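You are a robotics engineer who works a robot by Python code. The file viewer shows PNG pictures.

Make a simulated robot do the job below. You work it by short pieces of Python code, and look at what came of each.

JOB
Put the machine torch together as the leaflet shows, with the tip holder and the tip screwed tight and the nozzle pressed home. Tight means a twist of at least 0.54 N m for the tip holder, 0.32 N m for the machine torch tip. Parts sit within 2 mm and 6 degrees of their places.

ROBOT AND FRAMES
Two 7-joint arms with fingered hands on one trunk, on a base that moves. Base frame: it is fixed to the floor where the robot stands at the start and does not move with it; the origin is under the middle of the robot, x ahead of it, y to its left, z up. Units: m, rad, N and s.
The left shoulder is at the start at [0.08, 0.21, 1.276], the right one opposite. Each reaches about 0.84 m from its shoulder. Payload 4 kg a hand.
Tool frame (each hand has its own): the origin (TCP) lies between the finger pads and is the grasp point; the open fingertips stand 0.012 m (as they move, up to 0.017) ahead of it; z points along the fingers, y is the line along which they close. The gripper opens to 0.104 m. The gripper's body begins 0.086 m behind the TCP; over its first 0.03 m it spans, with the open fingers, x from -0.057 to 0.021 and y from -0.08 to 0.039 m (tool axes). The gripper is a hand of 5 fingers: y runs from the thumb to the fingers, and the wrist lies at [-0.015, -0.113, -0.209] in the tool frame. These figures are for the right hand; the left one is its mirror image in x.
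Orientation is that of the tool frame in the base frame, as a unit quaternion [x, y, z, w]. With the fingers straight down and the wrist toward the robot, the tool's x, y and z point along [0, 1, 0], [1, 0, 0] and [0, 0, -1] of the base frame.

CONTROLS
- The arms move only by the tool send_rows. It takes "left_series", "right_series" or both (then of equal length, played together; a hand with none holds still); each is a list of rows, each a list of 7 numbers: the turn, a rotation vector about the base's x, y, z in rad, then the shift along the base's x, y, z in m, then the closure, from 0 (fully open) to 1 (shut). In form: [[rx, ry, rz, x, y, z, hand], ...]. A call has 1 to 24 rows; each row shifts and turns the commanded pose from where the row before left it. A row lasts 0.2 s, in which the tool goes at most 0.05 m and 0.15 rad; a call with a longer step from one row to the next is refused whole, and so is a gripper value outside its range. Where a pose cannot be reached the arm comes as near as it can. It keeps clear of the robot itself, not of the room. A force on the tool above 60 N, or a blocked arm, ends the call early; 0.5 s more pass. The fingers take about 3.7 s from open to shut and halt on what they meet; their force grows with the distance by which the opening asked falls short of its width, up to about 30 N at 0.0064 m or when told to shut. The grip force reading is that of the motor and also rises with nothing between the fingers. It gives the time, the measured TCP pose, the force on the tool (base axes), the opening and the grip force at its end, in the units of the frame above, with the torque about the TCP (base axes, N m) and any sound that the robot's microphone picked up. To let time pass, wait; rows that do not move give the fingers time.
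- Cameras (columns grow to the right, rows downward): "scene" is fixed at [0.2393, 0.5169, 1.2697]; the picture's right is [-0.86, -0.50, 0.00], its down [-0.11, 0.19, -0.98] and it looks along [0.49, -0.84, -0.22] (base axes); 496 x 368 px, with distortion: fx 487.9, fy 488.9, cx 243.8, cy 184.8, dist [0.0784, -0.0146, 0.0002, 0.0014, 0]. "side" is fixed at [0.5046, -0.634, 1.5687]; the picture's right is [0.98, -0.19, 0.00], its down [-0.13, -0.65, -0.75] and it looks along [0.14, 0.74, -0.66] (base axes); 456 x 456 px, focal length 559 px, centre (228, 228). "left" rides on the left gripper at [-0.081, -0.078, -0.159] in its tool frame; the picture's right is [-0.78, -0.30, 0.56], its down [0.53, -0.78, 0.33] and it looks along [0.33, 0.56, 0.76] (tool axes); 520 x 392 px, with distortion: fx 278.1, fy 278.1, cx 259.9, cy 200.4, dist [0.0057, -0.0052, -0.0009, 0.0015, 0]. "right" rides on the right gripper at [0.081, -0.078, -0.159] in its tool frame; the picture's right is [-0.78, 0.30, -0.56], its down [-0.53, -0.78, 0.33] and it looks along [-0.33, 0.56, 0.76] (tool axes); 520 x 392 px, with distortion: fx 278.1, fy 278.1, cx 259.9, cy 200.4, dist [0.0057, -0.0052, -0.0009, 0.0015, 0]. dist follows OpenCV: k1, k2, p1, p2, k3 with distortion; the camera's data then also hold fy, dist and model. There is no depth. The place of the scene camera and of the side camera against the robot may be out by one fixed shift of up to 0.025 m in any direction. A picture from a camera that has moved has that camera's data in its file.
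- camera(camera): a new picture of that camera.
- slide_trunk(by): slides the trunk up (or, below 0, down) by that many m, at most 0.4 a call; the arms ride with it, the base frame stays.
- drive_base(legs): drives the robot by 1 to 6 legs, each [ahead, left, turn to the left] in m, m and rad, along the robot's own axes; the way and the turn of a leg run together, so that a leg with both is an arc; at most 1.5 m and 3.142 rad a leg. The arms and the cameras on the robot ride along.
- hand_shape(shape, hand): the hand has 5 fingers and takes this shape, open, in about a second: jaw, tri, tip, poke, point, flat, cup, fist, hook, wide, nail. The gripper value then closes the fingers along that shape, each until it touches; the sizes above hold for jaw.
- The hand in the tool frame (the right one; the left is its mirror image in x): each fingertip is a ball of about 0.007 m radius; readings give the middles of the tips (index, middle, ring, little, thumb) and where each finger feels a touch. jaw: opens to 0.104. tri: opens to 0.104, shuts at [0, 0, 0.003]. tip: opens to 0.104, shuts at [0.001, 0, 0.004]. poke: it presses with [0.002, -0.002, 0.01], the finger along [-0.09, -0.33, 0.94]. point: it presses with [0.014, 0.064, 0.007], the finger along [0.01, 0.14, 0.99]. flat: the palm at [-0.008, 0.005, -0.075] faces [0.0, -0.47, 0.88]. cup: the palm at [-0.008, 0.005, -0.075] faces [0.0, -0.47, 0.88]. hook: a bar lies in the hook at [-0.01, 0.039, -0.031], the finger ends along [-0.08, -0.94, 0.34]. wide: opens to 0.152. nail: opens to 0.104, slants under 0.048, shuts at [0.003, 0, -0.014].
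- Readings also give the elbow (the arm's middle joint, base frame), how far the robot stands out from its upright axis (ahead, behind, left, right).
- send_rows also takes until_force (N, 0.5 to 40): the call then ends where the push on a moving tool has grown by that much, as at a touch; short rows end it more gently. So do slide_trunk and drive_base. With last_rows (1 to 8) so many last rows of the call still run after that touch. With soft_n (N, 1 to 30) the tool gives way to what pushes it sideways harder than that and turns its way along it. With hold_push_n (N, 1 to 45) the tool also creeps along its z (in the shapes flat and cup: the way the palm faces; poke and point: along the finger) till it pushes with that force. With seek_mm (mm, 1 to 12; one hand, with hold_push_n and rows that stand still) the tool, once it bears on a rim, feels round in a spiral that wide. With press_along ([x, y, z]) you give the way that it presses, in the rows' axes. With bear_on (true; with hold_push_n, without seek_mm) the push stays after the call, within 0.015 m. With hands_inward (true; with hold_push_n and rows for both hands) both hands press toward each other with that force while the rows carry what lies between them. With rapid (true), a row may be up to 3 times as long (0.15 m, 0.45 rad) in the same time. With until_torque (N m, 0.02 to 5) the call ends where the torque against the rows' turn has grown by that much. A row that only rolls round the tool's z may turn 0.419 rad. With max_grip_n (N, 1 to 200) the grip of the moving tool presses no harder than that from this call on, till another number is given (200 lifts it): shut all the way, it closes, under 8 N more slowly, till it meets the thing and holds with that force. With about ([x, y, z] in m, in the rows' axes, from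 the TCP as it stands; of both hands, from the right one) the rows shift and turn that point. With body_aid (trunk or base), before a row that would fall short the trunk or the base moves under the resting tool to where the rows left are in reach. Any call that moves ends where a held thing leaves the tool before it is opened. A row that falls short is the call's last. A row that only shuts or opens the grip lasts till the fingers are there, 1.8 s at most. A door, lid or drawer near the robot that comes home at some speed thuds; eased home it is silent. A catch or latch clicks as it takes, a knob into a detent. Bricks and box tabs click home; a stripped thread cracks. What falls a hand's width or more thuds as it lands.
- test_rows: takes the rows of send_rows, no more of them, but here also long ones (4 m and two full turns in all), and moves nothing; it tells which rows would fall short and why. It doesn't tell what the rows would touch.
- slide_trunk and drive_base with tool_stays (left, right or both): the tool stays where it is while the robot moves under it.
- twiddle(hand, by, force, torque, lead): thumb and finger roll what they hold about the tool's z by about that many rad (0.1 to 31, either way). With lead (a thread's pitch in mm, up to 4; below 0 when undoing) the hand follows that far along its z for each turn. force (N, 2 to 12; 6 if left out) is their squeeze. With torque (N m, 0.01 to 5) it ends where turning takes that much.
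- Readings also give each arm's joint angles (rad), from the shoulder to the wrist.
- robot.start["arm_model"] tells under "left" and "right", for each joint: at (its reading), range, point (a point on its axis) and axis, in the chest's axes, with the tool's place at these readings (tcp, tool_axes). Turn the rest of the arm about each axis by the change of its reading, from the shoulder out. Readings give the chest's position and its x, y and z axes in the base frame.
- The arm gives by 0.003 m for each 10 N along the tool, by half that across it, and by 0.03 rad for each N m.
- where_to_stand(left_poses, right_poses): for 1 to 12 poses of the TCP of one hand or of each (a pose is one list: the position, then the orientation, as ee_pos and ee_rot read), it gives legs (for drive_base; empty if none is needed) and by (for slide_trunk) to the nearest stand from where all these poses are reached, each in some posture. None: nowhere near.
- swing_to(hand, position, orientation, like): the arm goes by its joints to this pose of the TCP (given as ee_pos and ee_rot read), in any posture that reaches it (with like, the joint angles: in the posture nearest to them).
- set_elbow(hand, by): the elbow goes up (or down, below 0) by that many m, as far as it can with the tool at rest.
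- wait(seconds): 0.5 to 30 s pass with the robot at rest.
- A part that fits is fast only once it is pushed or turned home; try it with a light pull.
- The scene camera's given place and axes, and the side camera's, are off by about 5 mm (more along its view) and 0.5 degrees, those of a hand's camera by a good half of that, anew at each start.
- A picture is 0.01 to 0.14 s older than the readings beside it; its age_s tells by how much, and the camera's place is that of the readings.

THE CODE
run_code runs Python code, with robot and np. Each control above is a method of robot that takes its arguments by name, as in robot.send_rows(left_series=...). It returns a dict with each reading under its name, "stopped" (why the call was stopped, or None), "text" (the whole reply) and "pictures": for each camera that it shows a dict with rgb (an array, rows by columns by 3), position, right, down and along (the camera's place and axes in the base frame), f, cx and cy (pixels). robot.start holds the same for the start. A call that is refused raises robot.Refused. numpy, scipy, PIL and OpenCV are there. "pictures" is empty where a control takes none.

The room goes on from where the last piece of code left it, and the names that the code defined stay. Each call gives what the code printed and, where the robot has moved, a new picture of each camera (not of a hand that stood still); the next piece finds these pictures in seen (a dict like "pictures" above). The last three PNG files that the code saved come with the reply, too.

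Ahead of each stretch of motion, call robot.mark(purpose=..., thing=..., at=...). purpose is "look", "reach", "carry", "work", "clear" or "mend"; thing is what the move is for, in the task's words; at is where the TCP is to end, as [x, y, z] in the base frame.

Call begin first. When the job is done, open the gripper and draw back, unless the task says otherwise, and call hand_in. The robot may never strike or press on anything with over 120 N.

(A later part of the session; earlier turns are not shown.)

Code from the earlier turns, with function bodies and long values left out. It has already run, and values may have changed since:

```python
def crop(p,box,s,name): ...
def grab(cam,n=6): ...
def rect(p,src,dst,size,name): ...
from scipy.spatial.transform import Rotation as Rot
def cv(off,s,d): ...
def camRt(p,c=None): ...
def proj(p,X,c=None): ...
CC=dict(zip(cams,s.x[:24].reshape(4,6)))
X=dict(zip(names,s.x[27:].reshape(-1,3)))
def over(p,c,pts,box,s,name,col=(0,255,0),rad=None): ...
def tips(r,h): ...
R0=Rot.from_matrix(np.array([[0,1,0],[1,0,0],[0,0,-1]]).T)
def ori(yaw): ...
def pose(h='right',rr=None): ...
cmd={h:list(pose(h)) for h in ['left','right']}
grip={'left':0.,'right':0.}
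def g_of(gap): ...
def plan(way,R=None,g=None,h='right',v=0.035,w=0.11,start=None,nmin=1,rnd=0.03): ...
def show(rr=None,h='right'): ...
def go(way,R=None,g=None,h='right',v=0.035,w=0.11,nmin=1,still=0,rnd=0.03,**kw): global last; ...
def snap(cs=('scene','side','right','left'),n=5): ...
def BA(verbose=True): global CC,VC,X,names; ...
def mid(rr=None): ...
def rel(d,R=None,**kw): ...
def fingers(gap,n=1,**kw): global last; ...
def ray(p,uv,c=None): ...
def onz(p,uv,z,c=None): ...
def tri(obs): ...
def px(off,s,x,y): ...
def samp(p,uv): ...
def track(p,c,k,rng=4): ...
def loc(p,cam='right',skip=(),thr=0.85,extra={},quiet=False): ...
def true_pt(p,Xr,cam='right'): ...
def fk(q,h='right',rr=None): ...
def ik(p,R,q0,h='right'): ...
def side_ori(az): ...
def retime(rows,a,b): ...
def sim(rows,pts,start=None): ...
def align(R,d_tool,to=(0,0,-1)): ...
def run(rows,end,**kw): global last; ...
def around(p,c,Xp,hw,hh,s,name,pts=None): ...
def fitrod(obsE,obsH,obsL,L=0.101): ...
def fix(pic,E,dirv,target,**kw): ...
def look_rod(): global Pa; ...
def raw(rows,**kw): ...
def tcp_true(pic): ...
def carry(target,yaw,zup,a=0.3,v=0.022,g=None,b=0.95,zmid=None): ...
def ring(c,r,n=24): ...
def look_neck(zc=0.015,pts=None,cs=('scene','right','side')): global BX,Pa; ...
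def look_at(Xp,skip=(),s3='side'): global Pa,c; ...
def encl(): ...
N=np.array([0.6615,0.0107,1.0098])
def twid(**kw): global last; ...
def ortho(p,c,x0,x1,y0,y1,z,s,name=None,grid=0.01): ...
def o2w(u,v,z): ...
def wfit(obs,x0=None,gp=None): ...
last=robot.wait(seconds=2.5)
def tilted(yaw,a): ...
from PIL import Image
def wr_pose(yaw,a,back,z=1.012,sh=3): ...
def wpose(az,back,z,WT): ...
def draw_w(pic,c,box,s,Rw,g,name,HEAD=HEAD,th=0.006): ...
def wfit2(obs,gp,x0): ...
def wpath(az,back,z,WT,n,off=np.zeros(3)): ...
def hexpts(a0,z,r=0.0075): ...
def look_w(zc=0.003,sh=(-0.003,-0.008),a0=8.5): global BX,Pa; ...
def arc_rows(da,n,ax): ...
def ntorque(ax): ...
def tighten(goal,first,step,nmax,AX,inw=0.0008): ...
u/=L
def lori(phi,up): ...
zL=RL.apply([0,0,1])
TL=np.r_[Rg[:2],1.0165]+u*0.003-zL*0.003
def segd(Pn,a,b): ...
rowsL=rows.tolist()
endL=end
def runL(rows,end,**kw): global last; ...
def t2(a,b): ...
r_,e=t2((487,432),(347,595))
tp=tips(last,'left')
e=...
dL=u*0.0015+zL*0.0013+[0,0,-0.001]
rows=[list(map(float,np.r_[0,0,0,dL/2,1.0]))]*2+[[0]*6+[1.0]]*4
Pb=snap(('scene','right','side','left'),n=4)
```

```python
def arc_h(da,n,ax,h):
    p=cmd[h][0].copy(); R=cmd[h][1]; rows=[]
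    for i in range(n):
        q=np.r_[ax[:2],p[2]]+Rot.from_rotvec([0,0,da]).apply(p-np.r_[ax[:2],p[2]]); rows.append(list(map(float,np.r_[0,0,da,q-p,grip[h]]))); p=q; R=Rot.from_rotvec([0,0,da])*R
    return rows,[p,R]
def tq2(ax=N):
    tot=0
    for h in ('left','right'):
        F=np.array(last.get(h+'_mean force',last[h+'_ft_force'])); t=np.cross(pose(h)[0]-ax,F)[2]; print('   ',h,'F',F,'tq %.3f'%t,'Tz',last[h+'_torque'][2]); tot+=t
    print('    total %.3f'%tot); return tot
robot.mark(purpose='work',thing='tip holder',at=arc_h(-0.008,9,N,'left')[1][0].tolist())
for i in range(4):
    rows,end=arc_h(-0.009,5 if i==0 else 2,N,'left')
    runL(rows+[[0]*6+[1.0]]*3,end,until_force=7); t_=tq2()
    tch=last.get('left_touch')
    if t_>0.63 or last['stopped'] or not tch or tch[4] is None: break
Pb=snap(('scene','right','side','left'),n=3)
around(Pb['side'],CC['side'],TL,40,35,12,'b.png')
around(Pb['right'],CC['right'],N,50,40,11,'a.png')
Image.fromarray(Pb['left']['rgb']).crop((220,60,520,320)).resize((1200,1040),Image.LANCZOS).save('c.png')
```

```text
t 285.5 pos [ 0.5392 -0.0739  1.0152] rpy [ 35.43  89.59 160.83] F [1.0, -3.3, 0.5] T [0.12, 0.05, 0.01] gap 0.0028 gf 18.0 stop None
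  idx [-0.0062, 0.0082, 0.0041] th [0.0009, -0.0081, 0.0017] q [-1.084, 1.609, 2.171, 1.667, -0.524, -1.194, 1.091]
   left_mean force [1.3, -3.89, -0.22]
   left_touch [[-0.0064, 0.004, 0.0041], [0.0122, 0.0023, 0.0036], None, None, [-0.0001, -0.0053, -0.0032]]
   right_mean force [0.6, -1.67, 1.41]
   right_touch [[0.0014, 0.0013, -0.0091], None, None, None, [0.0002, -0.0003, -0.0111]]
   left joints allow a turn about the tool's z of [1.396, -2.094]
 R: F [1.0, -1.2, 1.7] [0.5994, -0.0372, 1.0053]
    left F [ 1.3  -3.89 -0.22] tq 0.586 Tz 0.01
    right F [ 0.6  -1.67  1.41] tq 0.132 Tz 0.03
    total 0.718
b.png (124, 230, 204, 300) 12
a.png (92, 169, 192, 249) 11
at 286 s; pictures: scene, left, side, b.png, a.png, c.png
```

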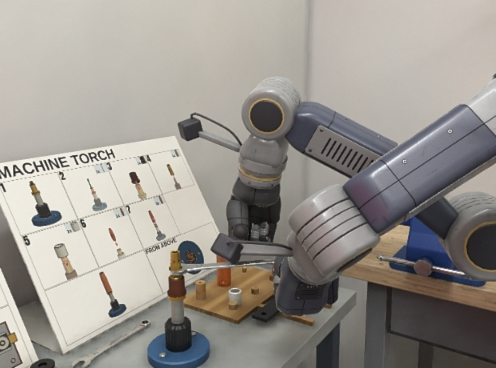

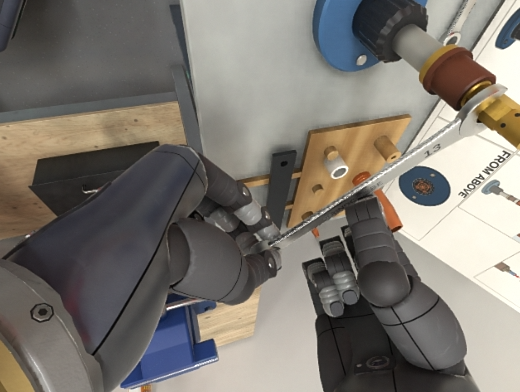

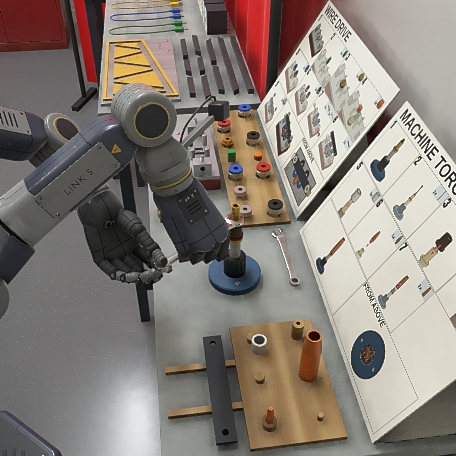

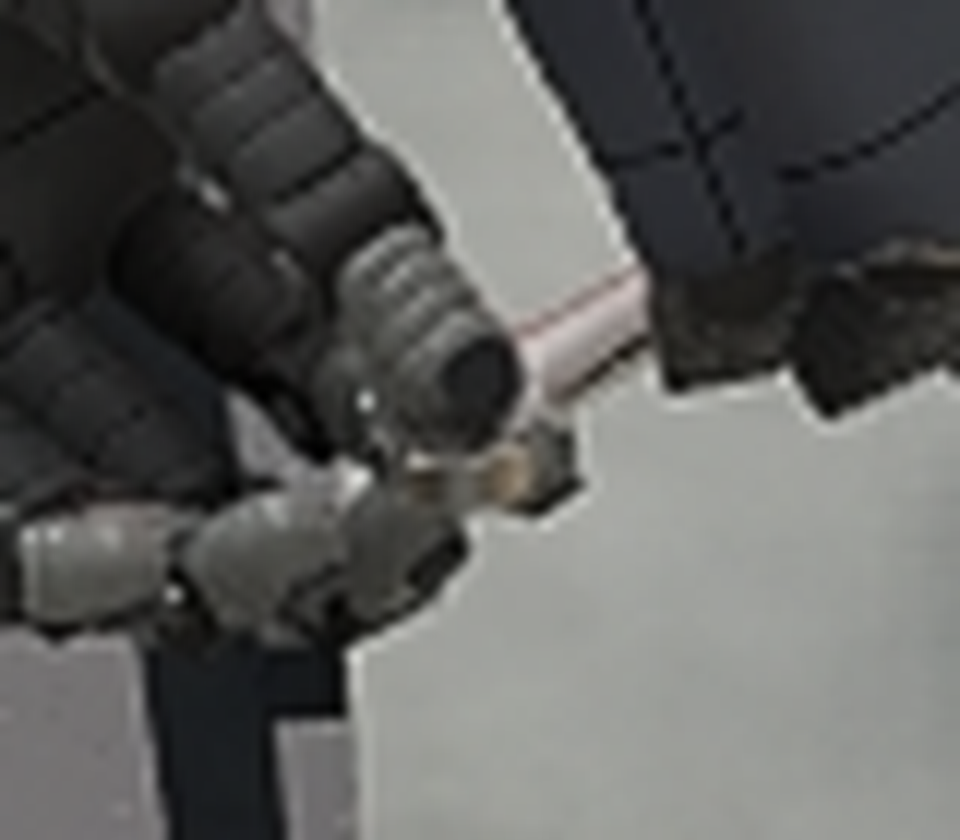

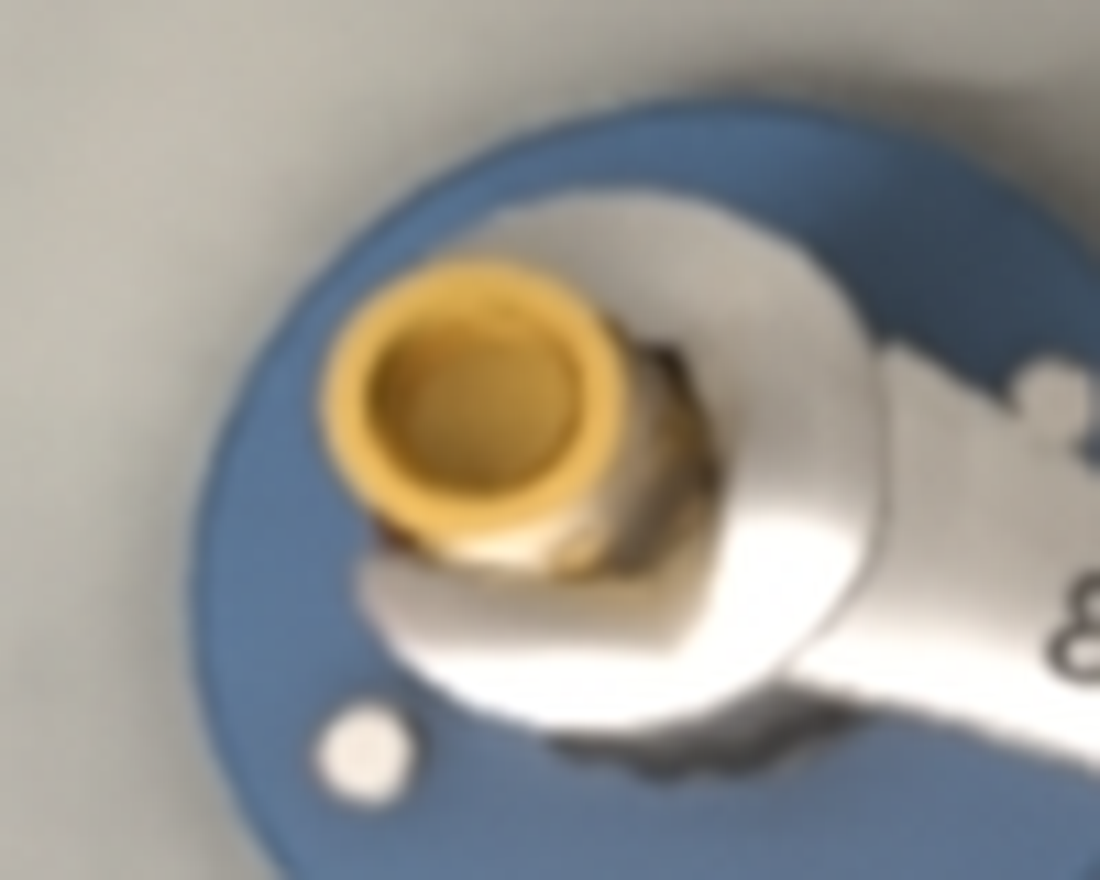

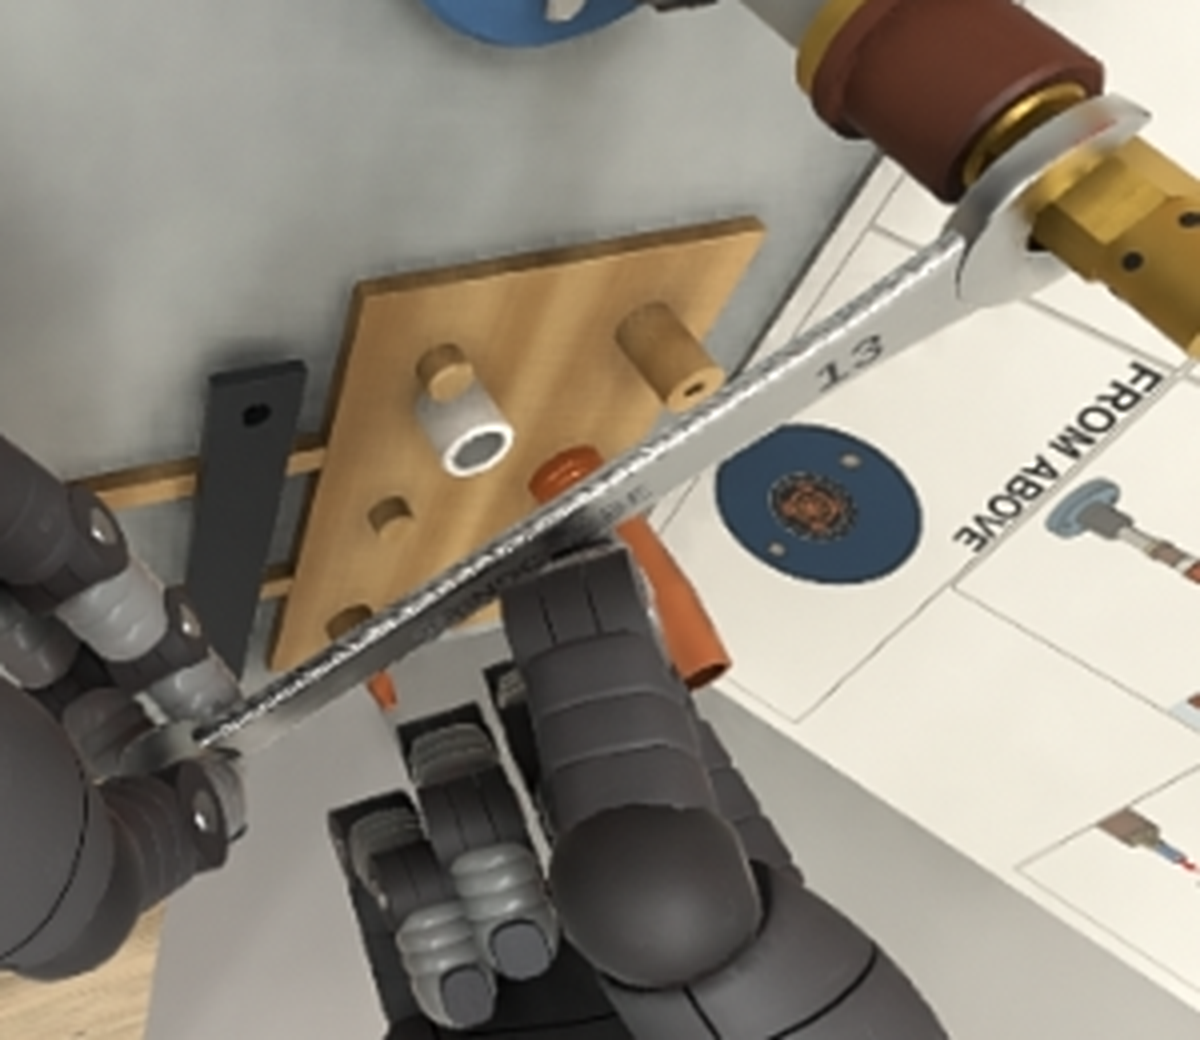

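```python
def lori2(phi,beta):
    R=lori(phi,-1); x=R.apply([1,0,0]); return Rot.from_rotvec(-x*np.radians(beta))*R
for phi in (-5,-15):
  for beta in (40,55,65):
    R=lori2(phi,beta); T=np.array([0.56,-0.07,0.90])
    rows,end=plan([[0.53,-0.09,1.0],T],R,h='left',v=0.03,w=0.1)
    q=np.array(last['left_joint angles']); p_,R_=cmd['left']
    for r_ in rows:
        R_=Rot.from_rotvec(r_[:3])*R_; p_=p_+r_[3:6]; q,e=ik(p_,R_,q,'left')
    print(phi,beta,R.apply([0,0,1]).round(2),'wrist',(T+R.apply([0.015,-0.113,-0.209])).round(3),'cam',(T+R.apply([-0.081,-0.078,-0.159])).round(3),q.round(2),round(e,3),fk(q,'left')[2][3].round(2),robot.test_rows(left_series=rows)['text'][:150])
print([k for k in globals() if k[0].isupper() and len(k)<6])
print(X)
```

```text
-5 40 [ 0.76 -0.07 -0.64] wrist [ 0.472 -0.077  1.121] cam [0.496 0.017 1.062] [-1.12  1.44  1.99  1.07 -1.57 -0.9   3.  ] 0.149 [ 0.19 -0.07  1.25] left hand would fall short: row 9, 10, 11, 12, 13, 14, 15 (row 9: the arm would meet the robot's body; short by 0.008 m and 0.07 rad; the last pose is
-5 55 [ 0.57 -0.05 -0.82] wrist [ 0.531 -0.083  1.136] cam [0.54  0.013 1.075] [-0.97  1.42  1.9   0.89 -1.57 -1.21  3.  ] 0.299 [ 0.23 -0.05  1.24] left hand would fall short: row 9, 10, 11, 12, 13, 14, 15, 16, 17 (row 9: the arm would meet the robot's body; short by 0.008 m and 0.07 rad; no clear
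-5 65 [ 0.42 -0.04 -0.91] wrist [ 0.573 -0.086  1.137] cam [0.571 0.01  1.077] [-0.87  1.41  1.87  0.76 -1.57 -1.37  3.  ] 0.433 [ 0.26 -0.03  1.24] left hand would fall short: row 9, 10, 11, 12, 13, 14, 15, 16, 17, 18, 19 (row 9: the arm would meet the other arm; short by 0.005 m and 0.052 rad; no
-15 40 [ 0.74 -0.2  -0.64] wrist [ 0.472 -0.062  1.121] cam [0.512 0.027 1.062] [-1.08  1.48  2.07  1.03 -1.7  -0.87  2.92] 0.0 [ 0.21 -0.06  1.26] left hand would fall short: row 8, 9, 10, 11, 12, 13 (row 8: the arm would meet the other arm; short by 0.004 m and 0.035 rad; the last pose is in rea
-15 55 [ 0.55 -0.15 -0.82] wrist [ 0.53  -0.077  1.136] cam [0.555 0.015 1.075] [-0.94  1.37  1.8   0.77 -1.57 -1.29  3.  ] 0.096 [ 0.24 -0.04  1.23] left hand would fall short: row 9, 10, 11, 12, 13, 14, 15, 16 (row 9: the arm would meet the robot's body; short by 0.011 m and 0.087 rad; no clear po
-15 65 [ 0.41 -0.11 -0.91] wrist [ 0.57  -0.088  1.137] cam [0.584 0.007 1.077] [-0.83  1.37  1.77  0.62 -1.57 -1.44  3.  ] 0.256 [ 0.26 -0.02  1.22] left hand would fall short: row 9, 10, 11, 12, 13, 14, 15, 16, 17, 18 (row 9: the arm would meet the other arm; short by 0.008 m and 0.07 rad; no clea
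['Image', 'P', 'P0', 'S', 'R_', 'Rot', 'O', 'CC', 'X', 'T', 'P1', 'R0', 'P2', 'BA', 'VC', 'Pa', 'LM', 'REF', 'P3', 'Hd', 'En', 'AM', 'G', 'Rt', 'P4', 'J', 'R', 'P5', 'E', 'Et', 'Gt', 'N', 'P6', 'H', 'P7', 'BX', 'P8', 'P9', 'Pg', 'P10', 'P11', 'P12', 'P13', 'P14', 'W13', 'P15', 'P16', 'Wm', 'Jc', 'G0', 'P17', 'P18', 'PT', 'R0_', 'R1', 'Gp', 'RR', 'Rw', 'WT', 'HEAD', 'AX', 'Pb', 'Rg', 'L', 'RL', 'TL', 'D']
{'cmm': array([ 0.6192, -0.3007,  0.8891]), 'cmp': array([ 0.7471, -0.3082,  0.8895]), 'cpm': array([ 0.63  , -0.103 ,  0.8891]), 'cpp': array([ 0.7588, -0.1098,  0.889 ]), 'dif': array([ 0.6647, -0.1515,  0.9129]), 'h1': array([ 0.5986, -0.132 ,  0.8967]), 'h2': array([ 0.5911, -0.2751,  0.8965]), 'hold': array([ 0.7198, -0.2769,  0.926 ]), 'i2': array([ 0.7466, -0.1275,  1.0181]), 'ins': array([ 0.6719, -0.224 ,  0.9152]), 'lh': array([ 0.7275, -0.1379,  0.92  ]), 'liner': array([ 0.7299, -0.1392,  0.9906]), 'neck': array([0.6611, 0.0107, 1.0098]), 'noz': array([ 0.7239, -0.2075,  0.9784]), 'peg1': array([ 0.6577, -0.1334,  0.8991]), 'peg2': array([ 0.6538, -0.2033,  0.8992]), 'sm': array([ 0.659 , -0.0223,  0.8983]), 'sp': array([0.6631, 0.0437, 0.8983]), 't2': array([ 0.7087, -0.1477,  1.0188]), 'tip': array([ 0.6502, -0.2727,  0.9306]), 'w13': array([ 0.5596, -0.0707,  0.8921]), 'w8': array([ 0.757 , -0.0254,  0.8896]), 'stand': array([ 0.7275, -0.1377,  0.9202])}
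at 286 s; pictures: scene, side
```

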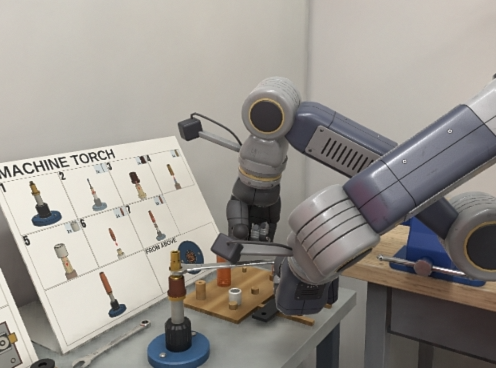

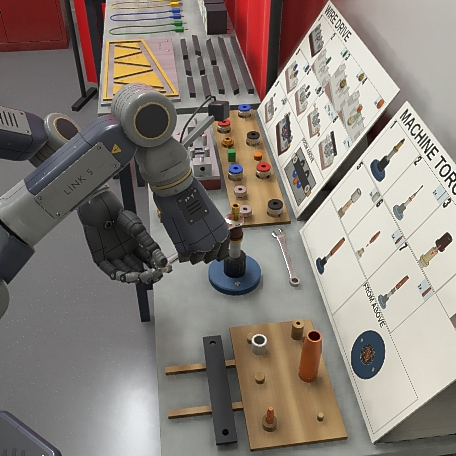

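```python
def run2(rl,el,rr,er,**kw):
    global last
    n=max(len(rl),len(rr)); rl=list(rl)+[[0]*6+[rl[-1][6]]]*(n-len(rl)); rr=list(rr)+[[0]*6+[rr[-1][6]]]*(n-len(rr))
    t_=robot.test_rows(left_series=rl,right_series=rr)['text']; assert t_.startswith('every'),t_
    last=robot.send_rows(left_series=rl,right_series=rr,**kw); grip['left']=rl[-1][6]; grip['right']=rr[-1][6]
    cmd['left']=el if not last['stopped'] else list(pose('left')); cmd['right']=er if not last['stopped'] else list(pose())
    show(); print(' L',last['left_ee_pos'],last['left_ft_force'],last['left_finger_gap']); return last
def rpy(r,p,y): return Rot.from_euler('xyz',[r,p,y],degrees=True)*R0
rl,el=arc_h(0.006,3,N,'left')
ring=el[0]+el[1].apply([0.003,0,0.003])+[0.0015,0,0.001]; u=N-ring; u[2]=0; u/=np.linalg.norm(u); azs=np.degrees(np.arctan2(u[1],u[0])); print(ring,azs)
Gp=np.r_[N[:2],1.0135]-u*0.077; R1=rpy(6,9,azs-90); PN=np.array([0.003,-0.002,-0.0135])
rr,er=plan([Gp-R1.apply(PN)],R1,g=g_of(0.03),v=0.01,w=0.07)
rr=[[0]*6+[g_of(0.03)]]*4+rr
print(er[0],er[0]+R1.apply([-0.015,-0.113,-0.209]),el[0]+el[1].apply([0.015,-0.113,-0.209]))
robot.mark(purpose='mend',thing='13 mm wrench',at=er[0].tolist())
run2(rl,el,rr,er)
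Pb=snap(('scene','right','side','left'),n=4)
around(Pb['right'],CC['right'],Gp,60,50,9,'a.png')
around(Pb['scene'],CC['scene'],Gp,70,30,8,'b.png')
around(Pb['left'],CC['left'],Gp,60,50,9,'c.png',[Gp+u*k*0.01 for k in range(-3,4)]+list(tips(last,'right')[[0,4]]))
```

```text
[ 0.5417 -0.0797  1.0165] 37.033655425005215
[ 0.5987 -0.0365  0.9996] [0.5215 0.0047 1.221 ] [0.4053 0.0843 1.1285]
t 287.8 pos [ 0.5976 -0.0339  1.0001] rpy [  6.2    8.94 -52.5 ] F [-0.5, 0.1, 0.5] T [-0.01, 0.02, 0.03] gap 0.0306 gf 0.1 stop None
  idx [0.0019, 0.0222, -0.0149] th [0.0021, -0.0232, -0.015] q [-0.384, 0.918, -0.15, 1.098, -0.361, -1.812, 1.325]
   left_touch [[-0.0067, 0.0038, 0.0042], [0.0122, 0.0029, 0.0032], None, None, [-0.0012, -0.0054, -0.0047]]
   left joints allow a turn about the tool's z of [1.396, -2.094]
   right joints allow a turn about the tool's z of [0.698, -2.967]
 L [0.5384, -0.0756, 1.0158] [-0.7, -1.9, 0.7] 0.0029
a.png (206, 196, 326, 296) 9
b.png (160, 235, 300, 295) 8
c.png (296, 139, 416, 239) 9
at 288 s; pictures: scene, right, left, side, a.png, b.png, c.png
```

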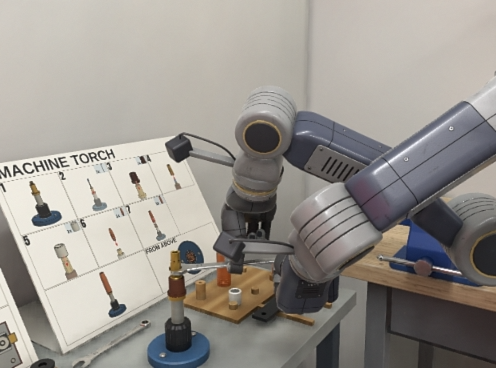

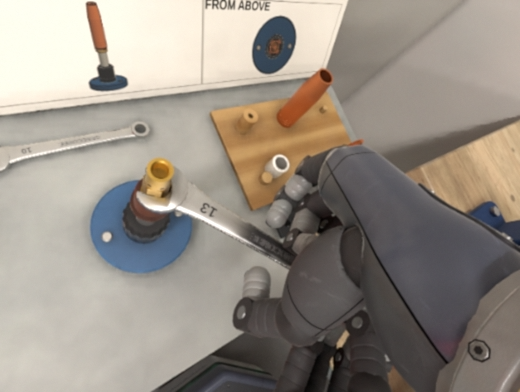

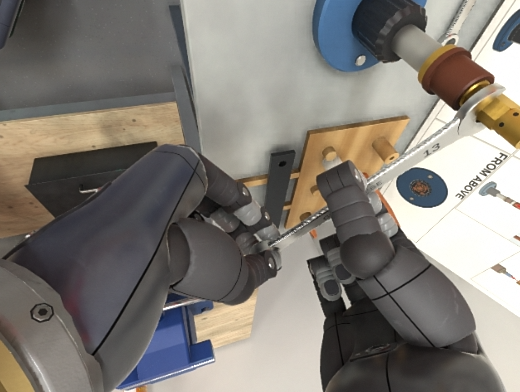

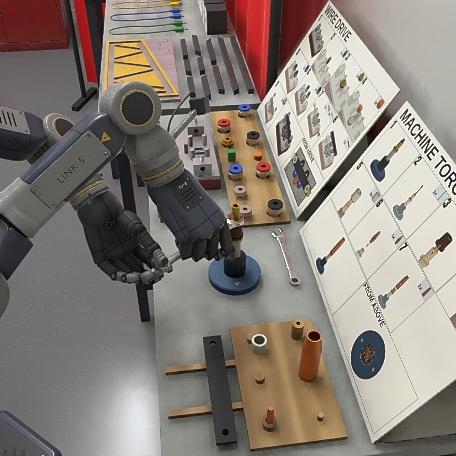

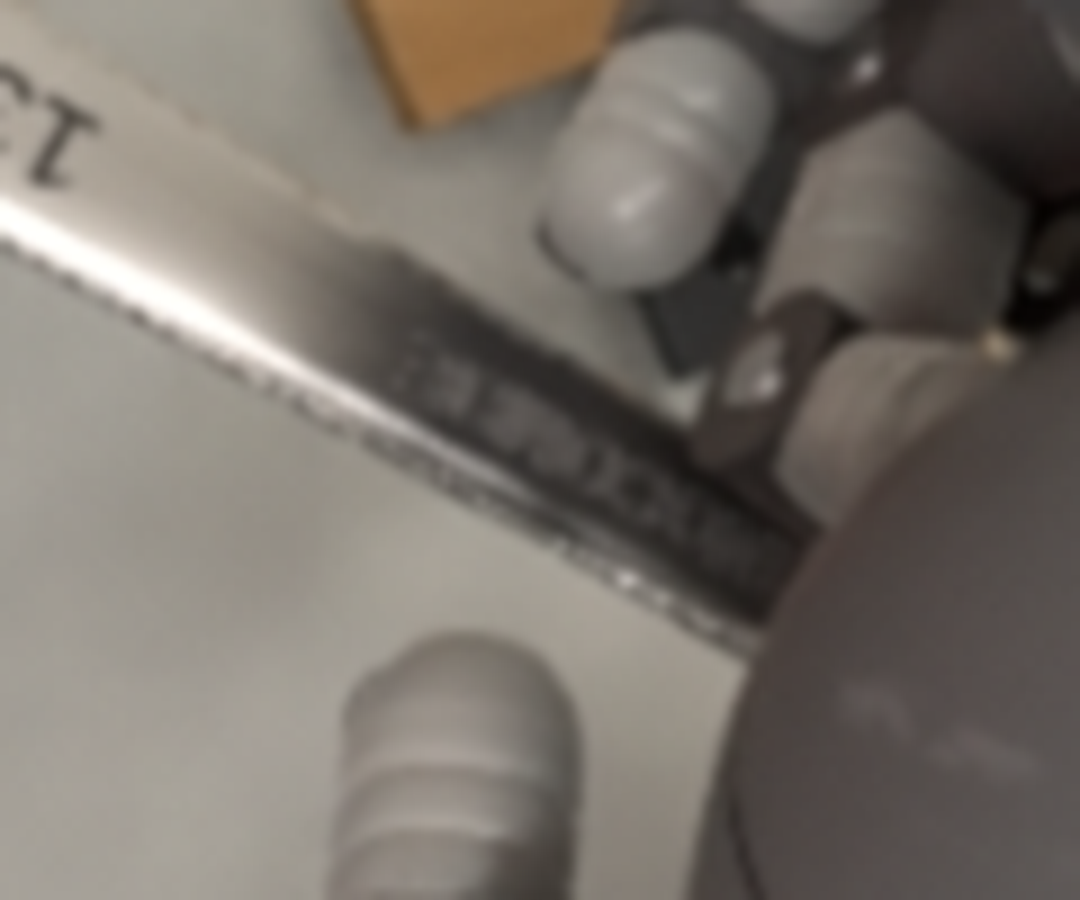

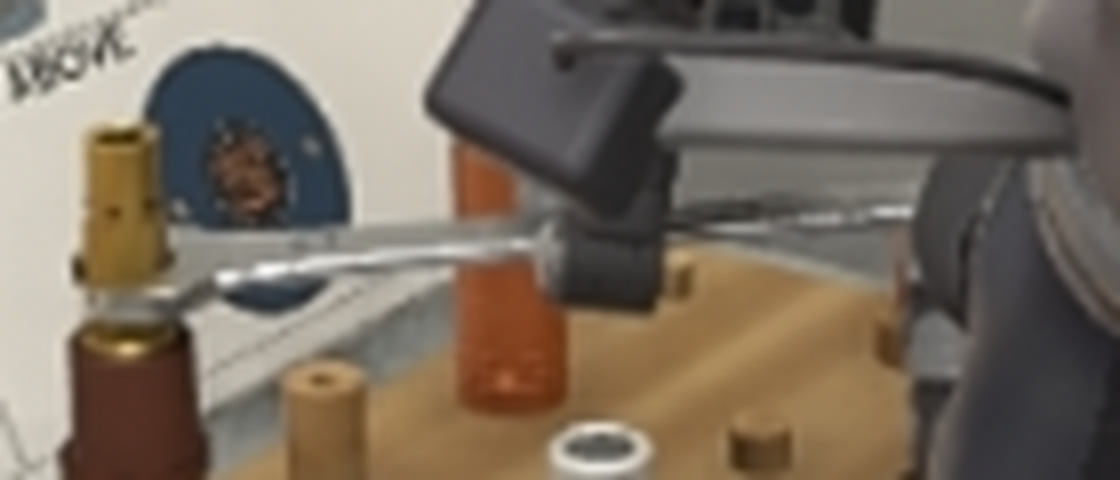

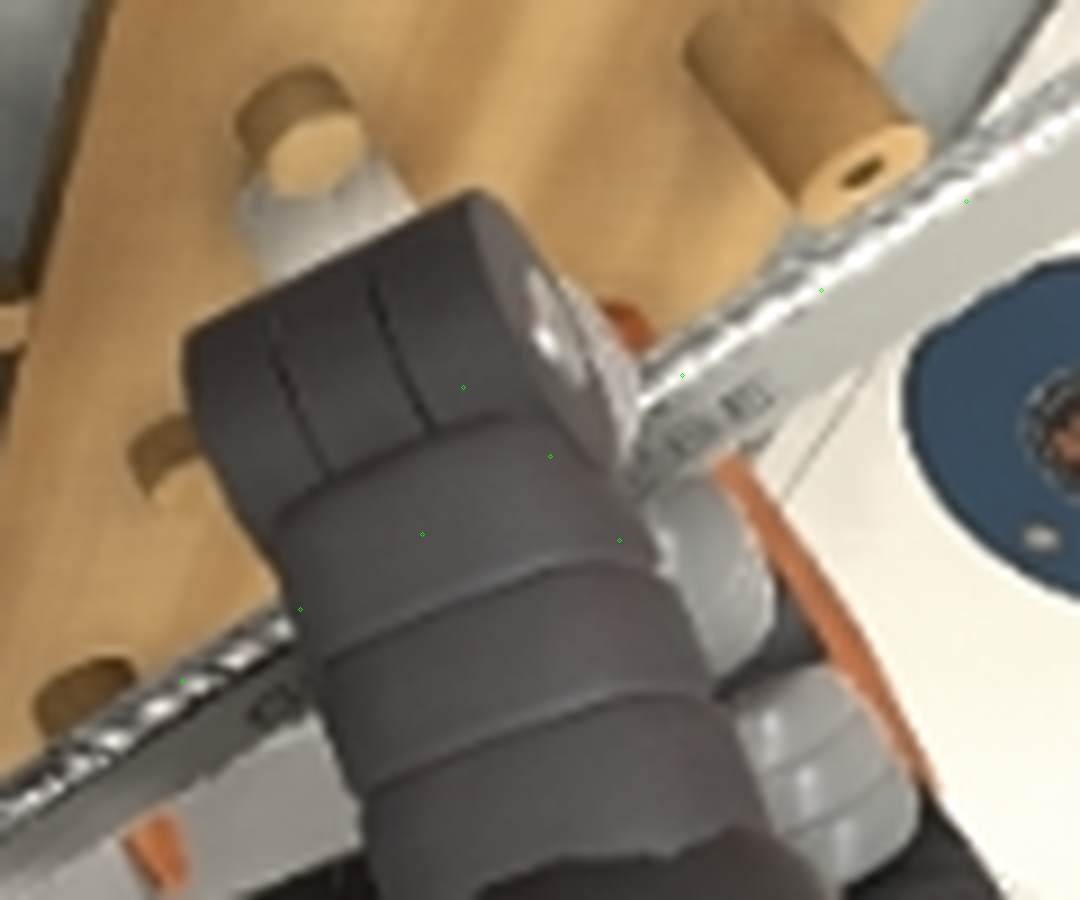

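```python
def plane(pic,c,uvs):
    t,d=ray(pic,np.array(uvs),c); n=np.cross(d[0],d[1]); n/=np.linalg.norm(n); return n,n@t
n1,d1=plane(Pb['right'],CC['right'],[px((206,196),9,20,125),px((206,196),9,700,535)])
n2,d2=plane(Pb['left'],CC['left'],[px((296,139),9,290,705),px((296,139),9,720,425)])
n3,d3=plane(Pb['scene'],CC['scene'],[px((160,235),8,315,243),px((160,235),8,500,228)])
s1=np.linalg.solve([n1,n2,u],[d1,d2,u@Gp]); s2=np.linalg.solve([n1,n3,u],[d1,d3,u@Gp]); print('shank top',s1,s2)
ib,e=tri([(Pb['right'],px((206,196),9,622,210),CC['right']),(Pb['left'],px((296,139),9,682,560),CC['left'])]); print('idx',ib,e)
far=np.array([u[1],-u[0],0])
for t_ in list(tips(last,'right')[[0,4]])+[ib]: print(t_,'far',(t_-s1)@far,'above top',(t_-s1)[2],'r',np.linalg.norm((t_-N)[:2]))
```

```text
shank top [ 0.5995 -0.0349  1.019 ] [ 0.5997 -0.0352  1.0178]
idx [ 0.6133 -0.0487  1.0167] [ 0.15  0.04  0.08 -0.13]
[ 0.6126 -0.053   1.0115] far 0.022344193365255564 above top -0.007495943674412642 r 0.08029191219556264
[ 0.5855 -0.0173  1.0187] far -0.022485628895429637 above top -0.00032198390246440667 r 0.0810380775801741
[ 0.6133 -0.0487  1.0167] far 0.019376777327156584 above top -0.0022884146085784263 r 0.07646497523048733
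at 288 s; pictures: none, as the robot has not moved
```

```python
dd=u*0.003+[0,0,0.003]
raw([np.r_[0,0,0,dd/2,g_of(0.02)]]*2+[[0]*6+[1.0]]*4,max_grip_n=6)
print(last['left_ft_force'],last.get('left_mean force'))
pp,RR=pose(); print(tips(last,'right')[[0,4]],[pp+RR.apply(t) for t in last['right_touch'] if t])
Pb=snap(('scene','right','side','left'),n=3)
around(Pb['right'],CC['right'],Gp,60,50,9,'a.png')
around(Pb['left'],CC['left'],Gp,60,50,9,'c.png',list(tips(last,'right')[[0,4]]))
```

```text
t 290.3 pos [ 0.601  -0.0343  1.005 ] rpy [  6.23   9.06 -52.6 ] F [0.7, -1.8, 0.9] T [0.02, 0.01, -0.01] gap 0.0073 gf 6.6 stop None
  idx [0.0035, 0.0107, -0.0146] th [0.0027, -0.0129, -0.0151] q [-0.384, 0.935, -0.147, 1.079, -0.36, -1.812, 1.325]
   left_mean force [-4.04, -3.39, -0.24]
   left_touch [[-0.0071, 0.0024, 0.0037], [0.0107, 0.0037, 0.0029], None, None, [-0.0018, -0.006, -0.0045]]
   right_mean force [1.9, -1.78, 0.03]
   right_touch [[0.0023, 0.0047, -0.0122], None, None, None, [-0.0019, -0.0078, -0.0082]]
   right joints allow a turn about the tool's z of [0.698, -2.967]
[-3.4, -3.5, -0.8] [-4.04, -3.39, -0.24]
[[ 0.6103 -0.0434  1.018 ]
 [ 0.5956 -0.0255  1.0221]] [array([ 0.6058, -0.0389,  1.0165]), array([ 0.5949, -0.0309,  1.0141])]
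a.png (208, 201, 328, 301) 9
c.png (300, 138, 420, 238) 9
at 290 s; pictures: scene, right, left, side, a.png, c.png
```

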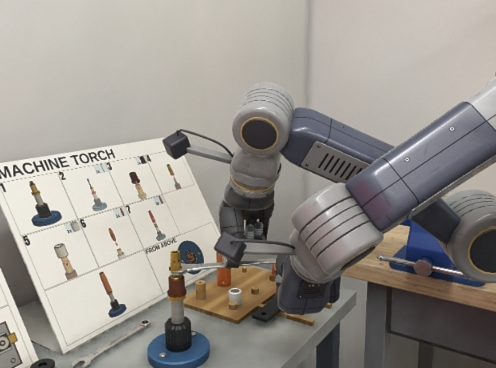

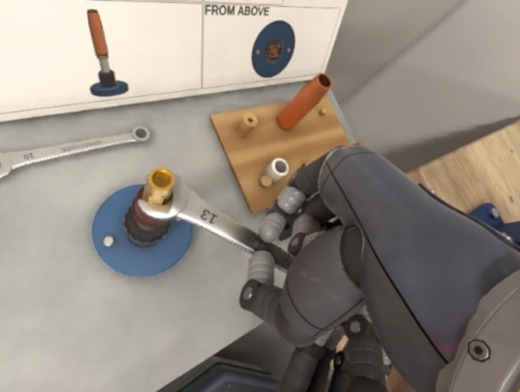

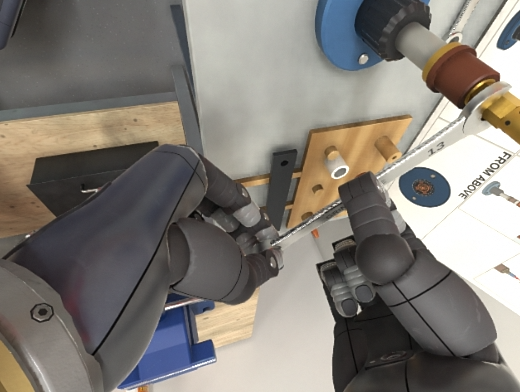

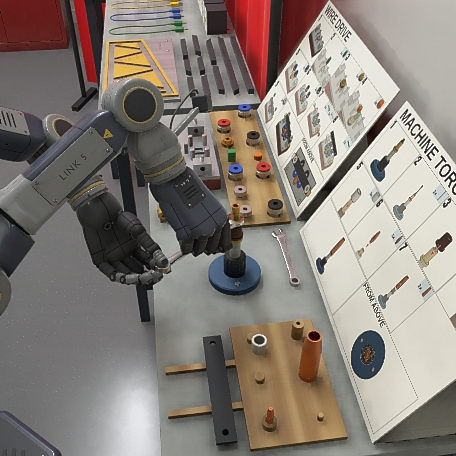

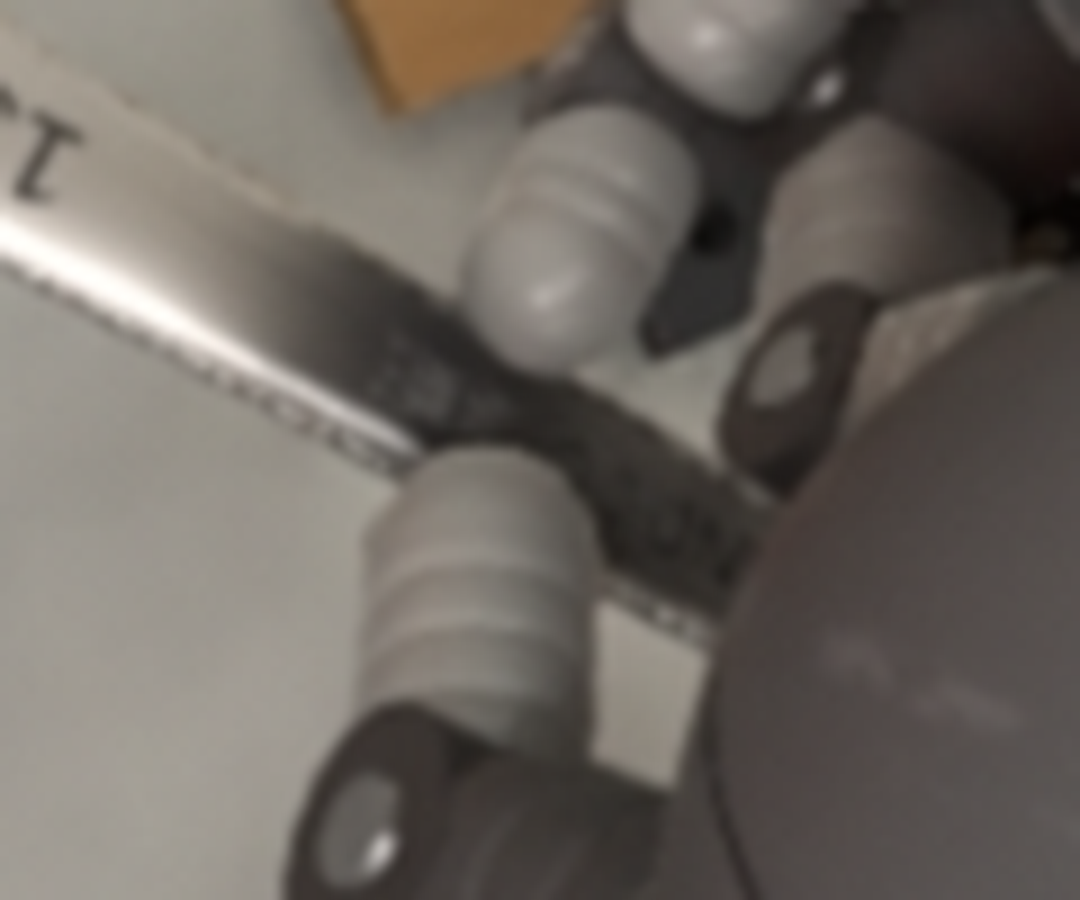

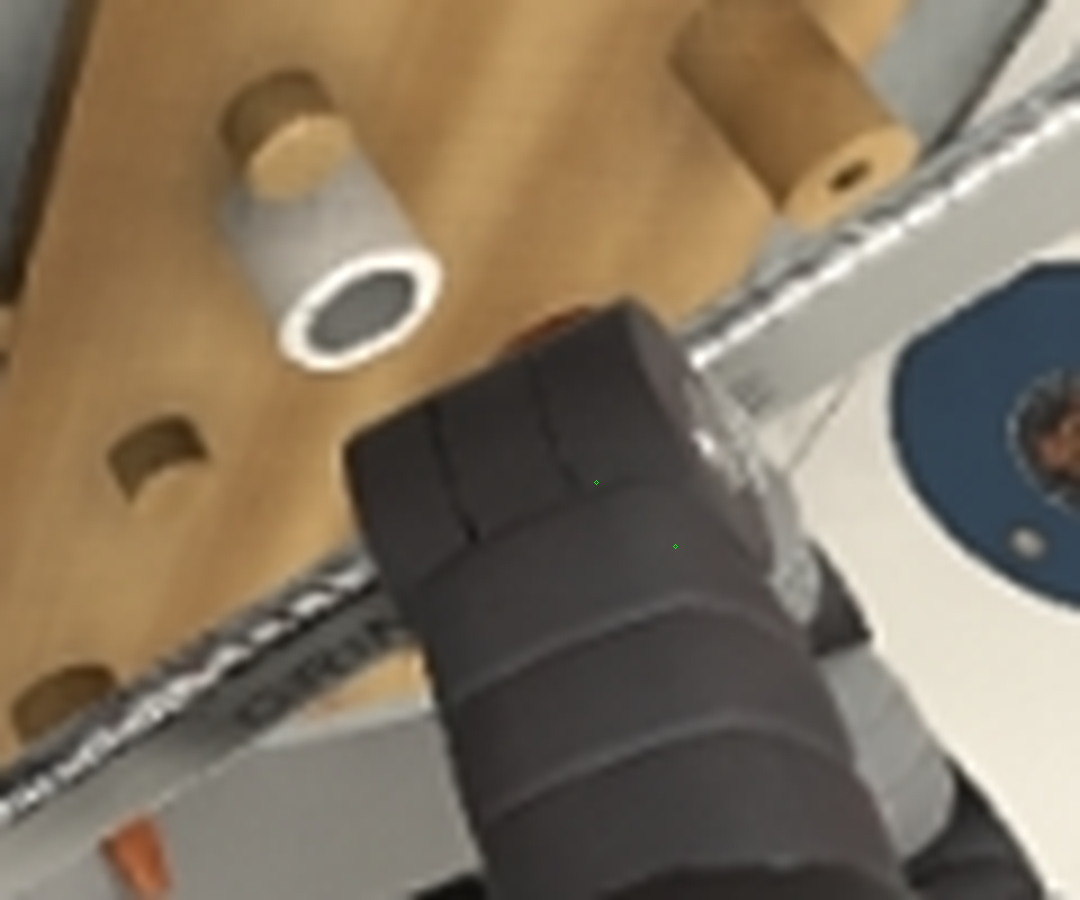

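```python
crop(Pb['side'],(256,90,456,456),3,'a.png')
crop(Pb['scene'],(0,125,240,368),4,'b.png')
crop(Pb['right'],(0,0,360,200),3,'c.png')
```

```text
at 290 s; pictures: a.png, b.png, c.png
```

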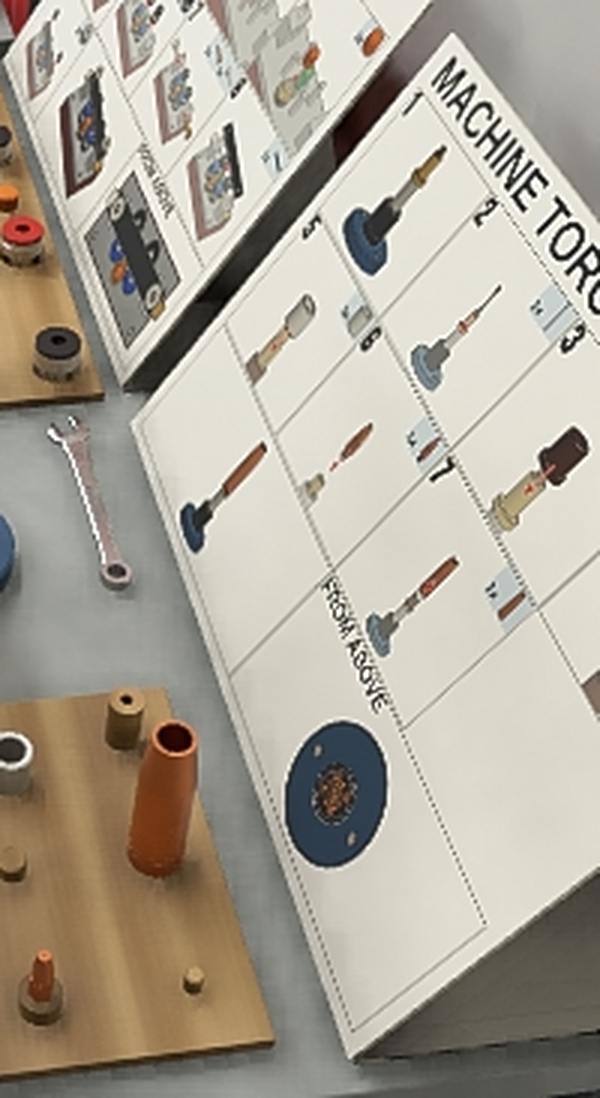

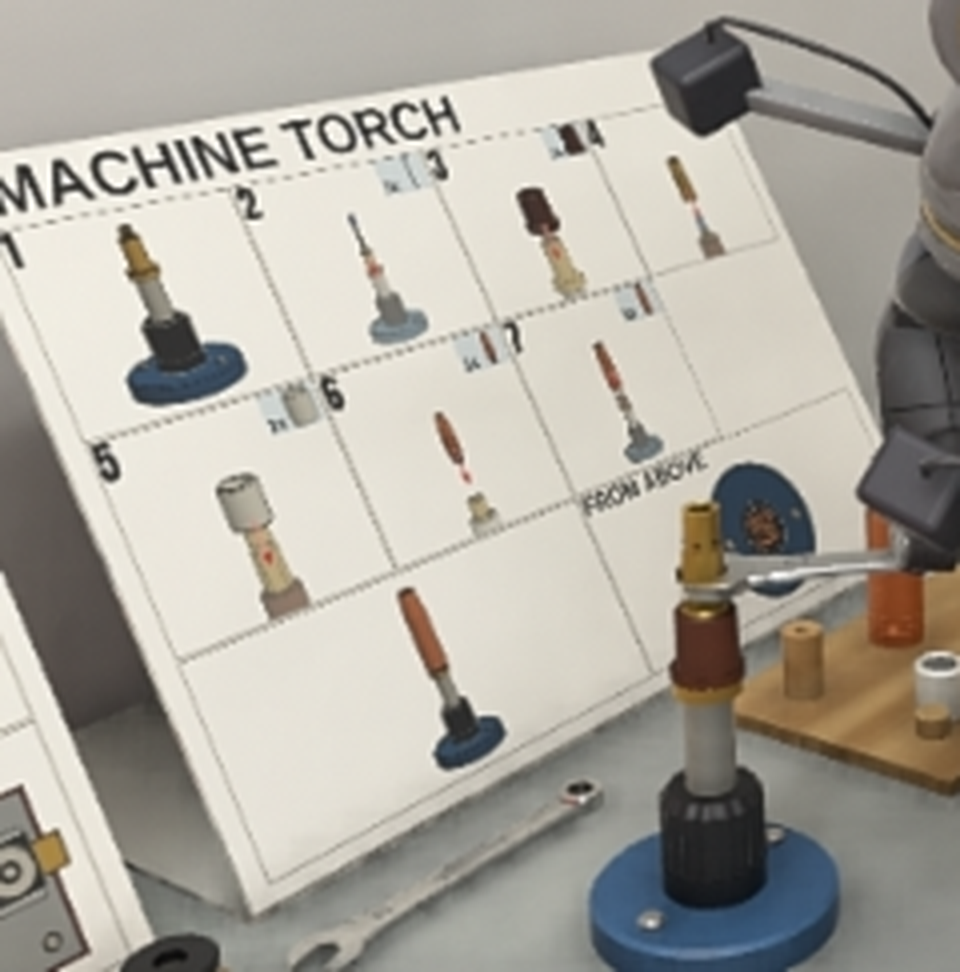

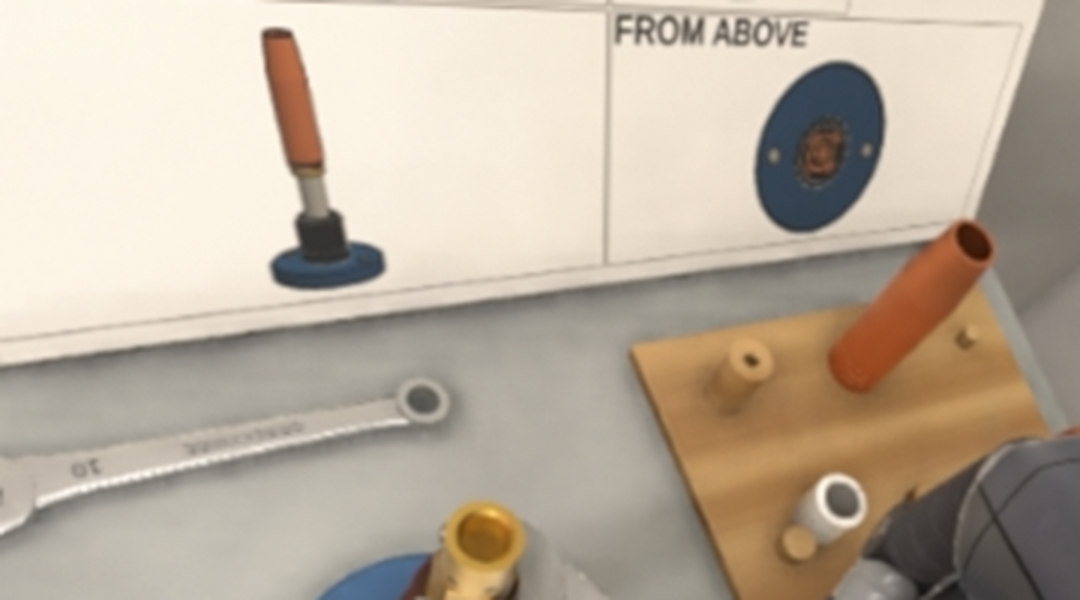

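```python
LP=[]
for a,b in (((132,425),(252,912)),((230,677),(653,674)),((226,322),(182,661)),((404,726),(721,437)),((492,194),(234,192)),((335,793),(763,529))):
    x,e=tri([(Pb['side'],px((256,90),3,*a),CC['side']),(Pb['scene'],px((0,125),4,*b),CC['scene'])]); LP.append(x); print(x,e)
LP=np.array(LP); Lc=LP.mean(0); Ln=np.linalg.svd(LP-Lc)[2][2]; Ln*=np.sign(Ln[2]); print(Lc,Ln,(LP-Lc)@Ln,'slope',np.degrees(np.arccos(Ln[2])))
print('dist of wrench mid',(np.array([0.76,0.036,0.884])-Lc)@Ln)
print(np.array(Pb['r']['right_fingertips']))
for k in ('P8','P9','P10','P11','P12','P13','P14'):
    try: r_=globals()[k]['r']; print(k,r_['t'],r_['right_shape'],r_['right_finger_gap'],r_['right_finger_force'],r_['right_fingertips'],r_['right_ee_pos'],r_['right_torque'])
    except Exception as e: print(k,e)
```

```text
[0.8023 0.0952 0.887 ] [ 0.1  -0.13  0.1   0.08]
[ 0.7928 -0.1133  0.8933] [-0.16  0.17 -0.22 -0.15]
[0.8471 0.0826 0.9688] [-0.54  0.83 -0.58 -0.59]
[ 0.8306 -0.214   0.9687] [-0.3   0.35 -0.53 -0.4 ]
[ 0.9283 -0.0217  1.1168] [-0.32  0.74 -0.51 -0.75]
[ 0.8056 -0.2138  0.9251] [-0.15  0.15 -0.25 -0.17]
[ 0.8345 -0.0642  0.96  ] [-0.864   0.0506  0.5009] [-0.0007  0.0001  0.001   0.0001 -0.0004 -0.0001] slope 59.93818382948583
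dist of wrench mid 0.03135239122728918
[[ 0.0035  0.0107 -0.0146]
 [-0.0082 -0.0029 -0.0557]
 [-0.0252 -0.0061 -0.0635]
 [-0.0354 -0.0068 -0.0683]
 [ 0.0027 -0.0129 -0.0151]]
P8 56.5 tri 0.0121 7.9 [[0.0096, 0.0131, 0.0051], [-0.0094, 0.0127, 0.0047], [-0.0252, -0.0049, -0.0652], [-0.0371, -0.0059, -0.0706], [0.0009, -0.0171, 0.0023]] [0.6596, 0.0098, 1.0493] [0.0, -0.03, 0.0]
P9 67.4 tri 0.0299 0.0 [[0.0093, 0.0235, 0.0047], [-0.0086, 0.0244, 0.003], [-0.0247, -0.0079, -0.0551], [-0.0376, -0.0088, -0.0618], [-0.0003, -0.0238, 0.0023]] [0.72, -0.2781, 0.9511] [0.0, -0.02, -0.01]
P10 88.3 tip 0.0992 0.1 [[0.0004, 0.0594, 0.002], [-0.0084, -0.0027, -0.0446], [-0.025, -0.0069, -0.0549], [-0.0354, -0.0079, -0.0622], [0.0008, -0.0587, 0.0021]] [0.6611, 0.0103, 1.0569] [0.03, -0.01, -0.01]
P11 211.6 tip 0.0155 0.1 [[0.0006, 0.0118, 0.0039], [-0.008, -0.0036, -0.0549], [-0.0252, -0.0048, -0.0609], [-0.0366, -0.0058, -0.0668], [0.0006, -0.0154, 0.0022]] [0.6665, 0.0114, 1.0331] [-0.01, 0.0, 0.04]
P12 215.7 tip 0.0254 0.0 [[0.0006, 0.0199, 0.0041], [-0.0089, -0.0038, -0.0467], [-0.0253, -0.0068, -0.0552], [-0.0361, -0.0083, -0.0626], [0.0002, -0.021, 0.0036]] [0.6628, 0.0119, 1.0215] [0.03, 0.01, -0.01]
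P13 225.7 tip 0.0422 0.1 [[-0.001, 0.0295, 0.0036], [-0.0085, -0.0032, -0.047], [-0.0251, -0.0071, -0.056], [-0.035, -0.0091, -0.062], [0.0009, -0.0298, 0.0039]] [0.6668, 0.0282, 1.0717] [0.0, -0.01, -0.02]
P14 231.7 nail 0.0236 0.0 [[0.0034, 0.0182, -0.0147], [-0.0085, -0.0032, -0.047], [-0.0251, -0.0071, -0.056], [-0.0361, -0.0084, -0.0616], [0.0037, -0.0198, -0.0153]] [0.5676, 0.0024, 0.8994] [0.02, -0.01, 0.02]
at 290 s; pictures: none, as the robot has not moved
```

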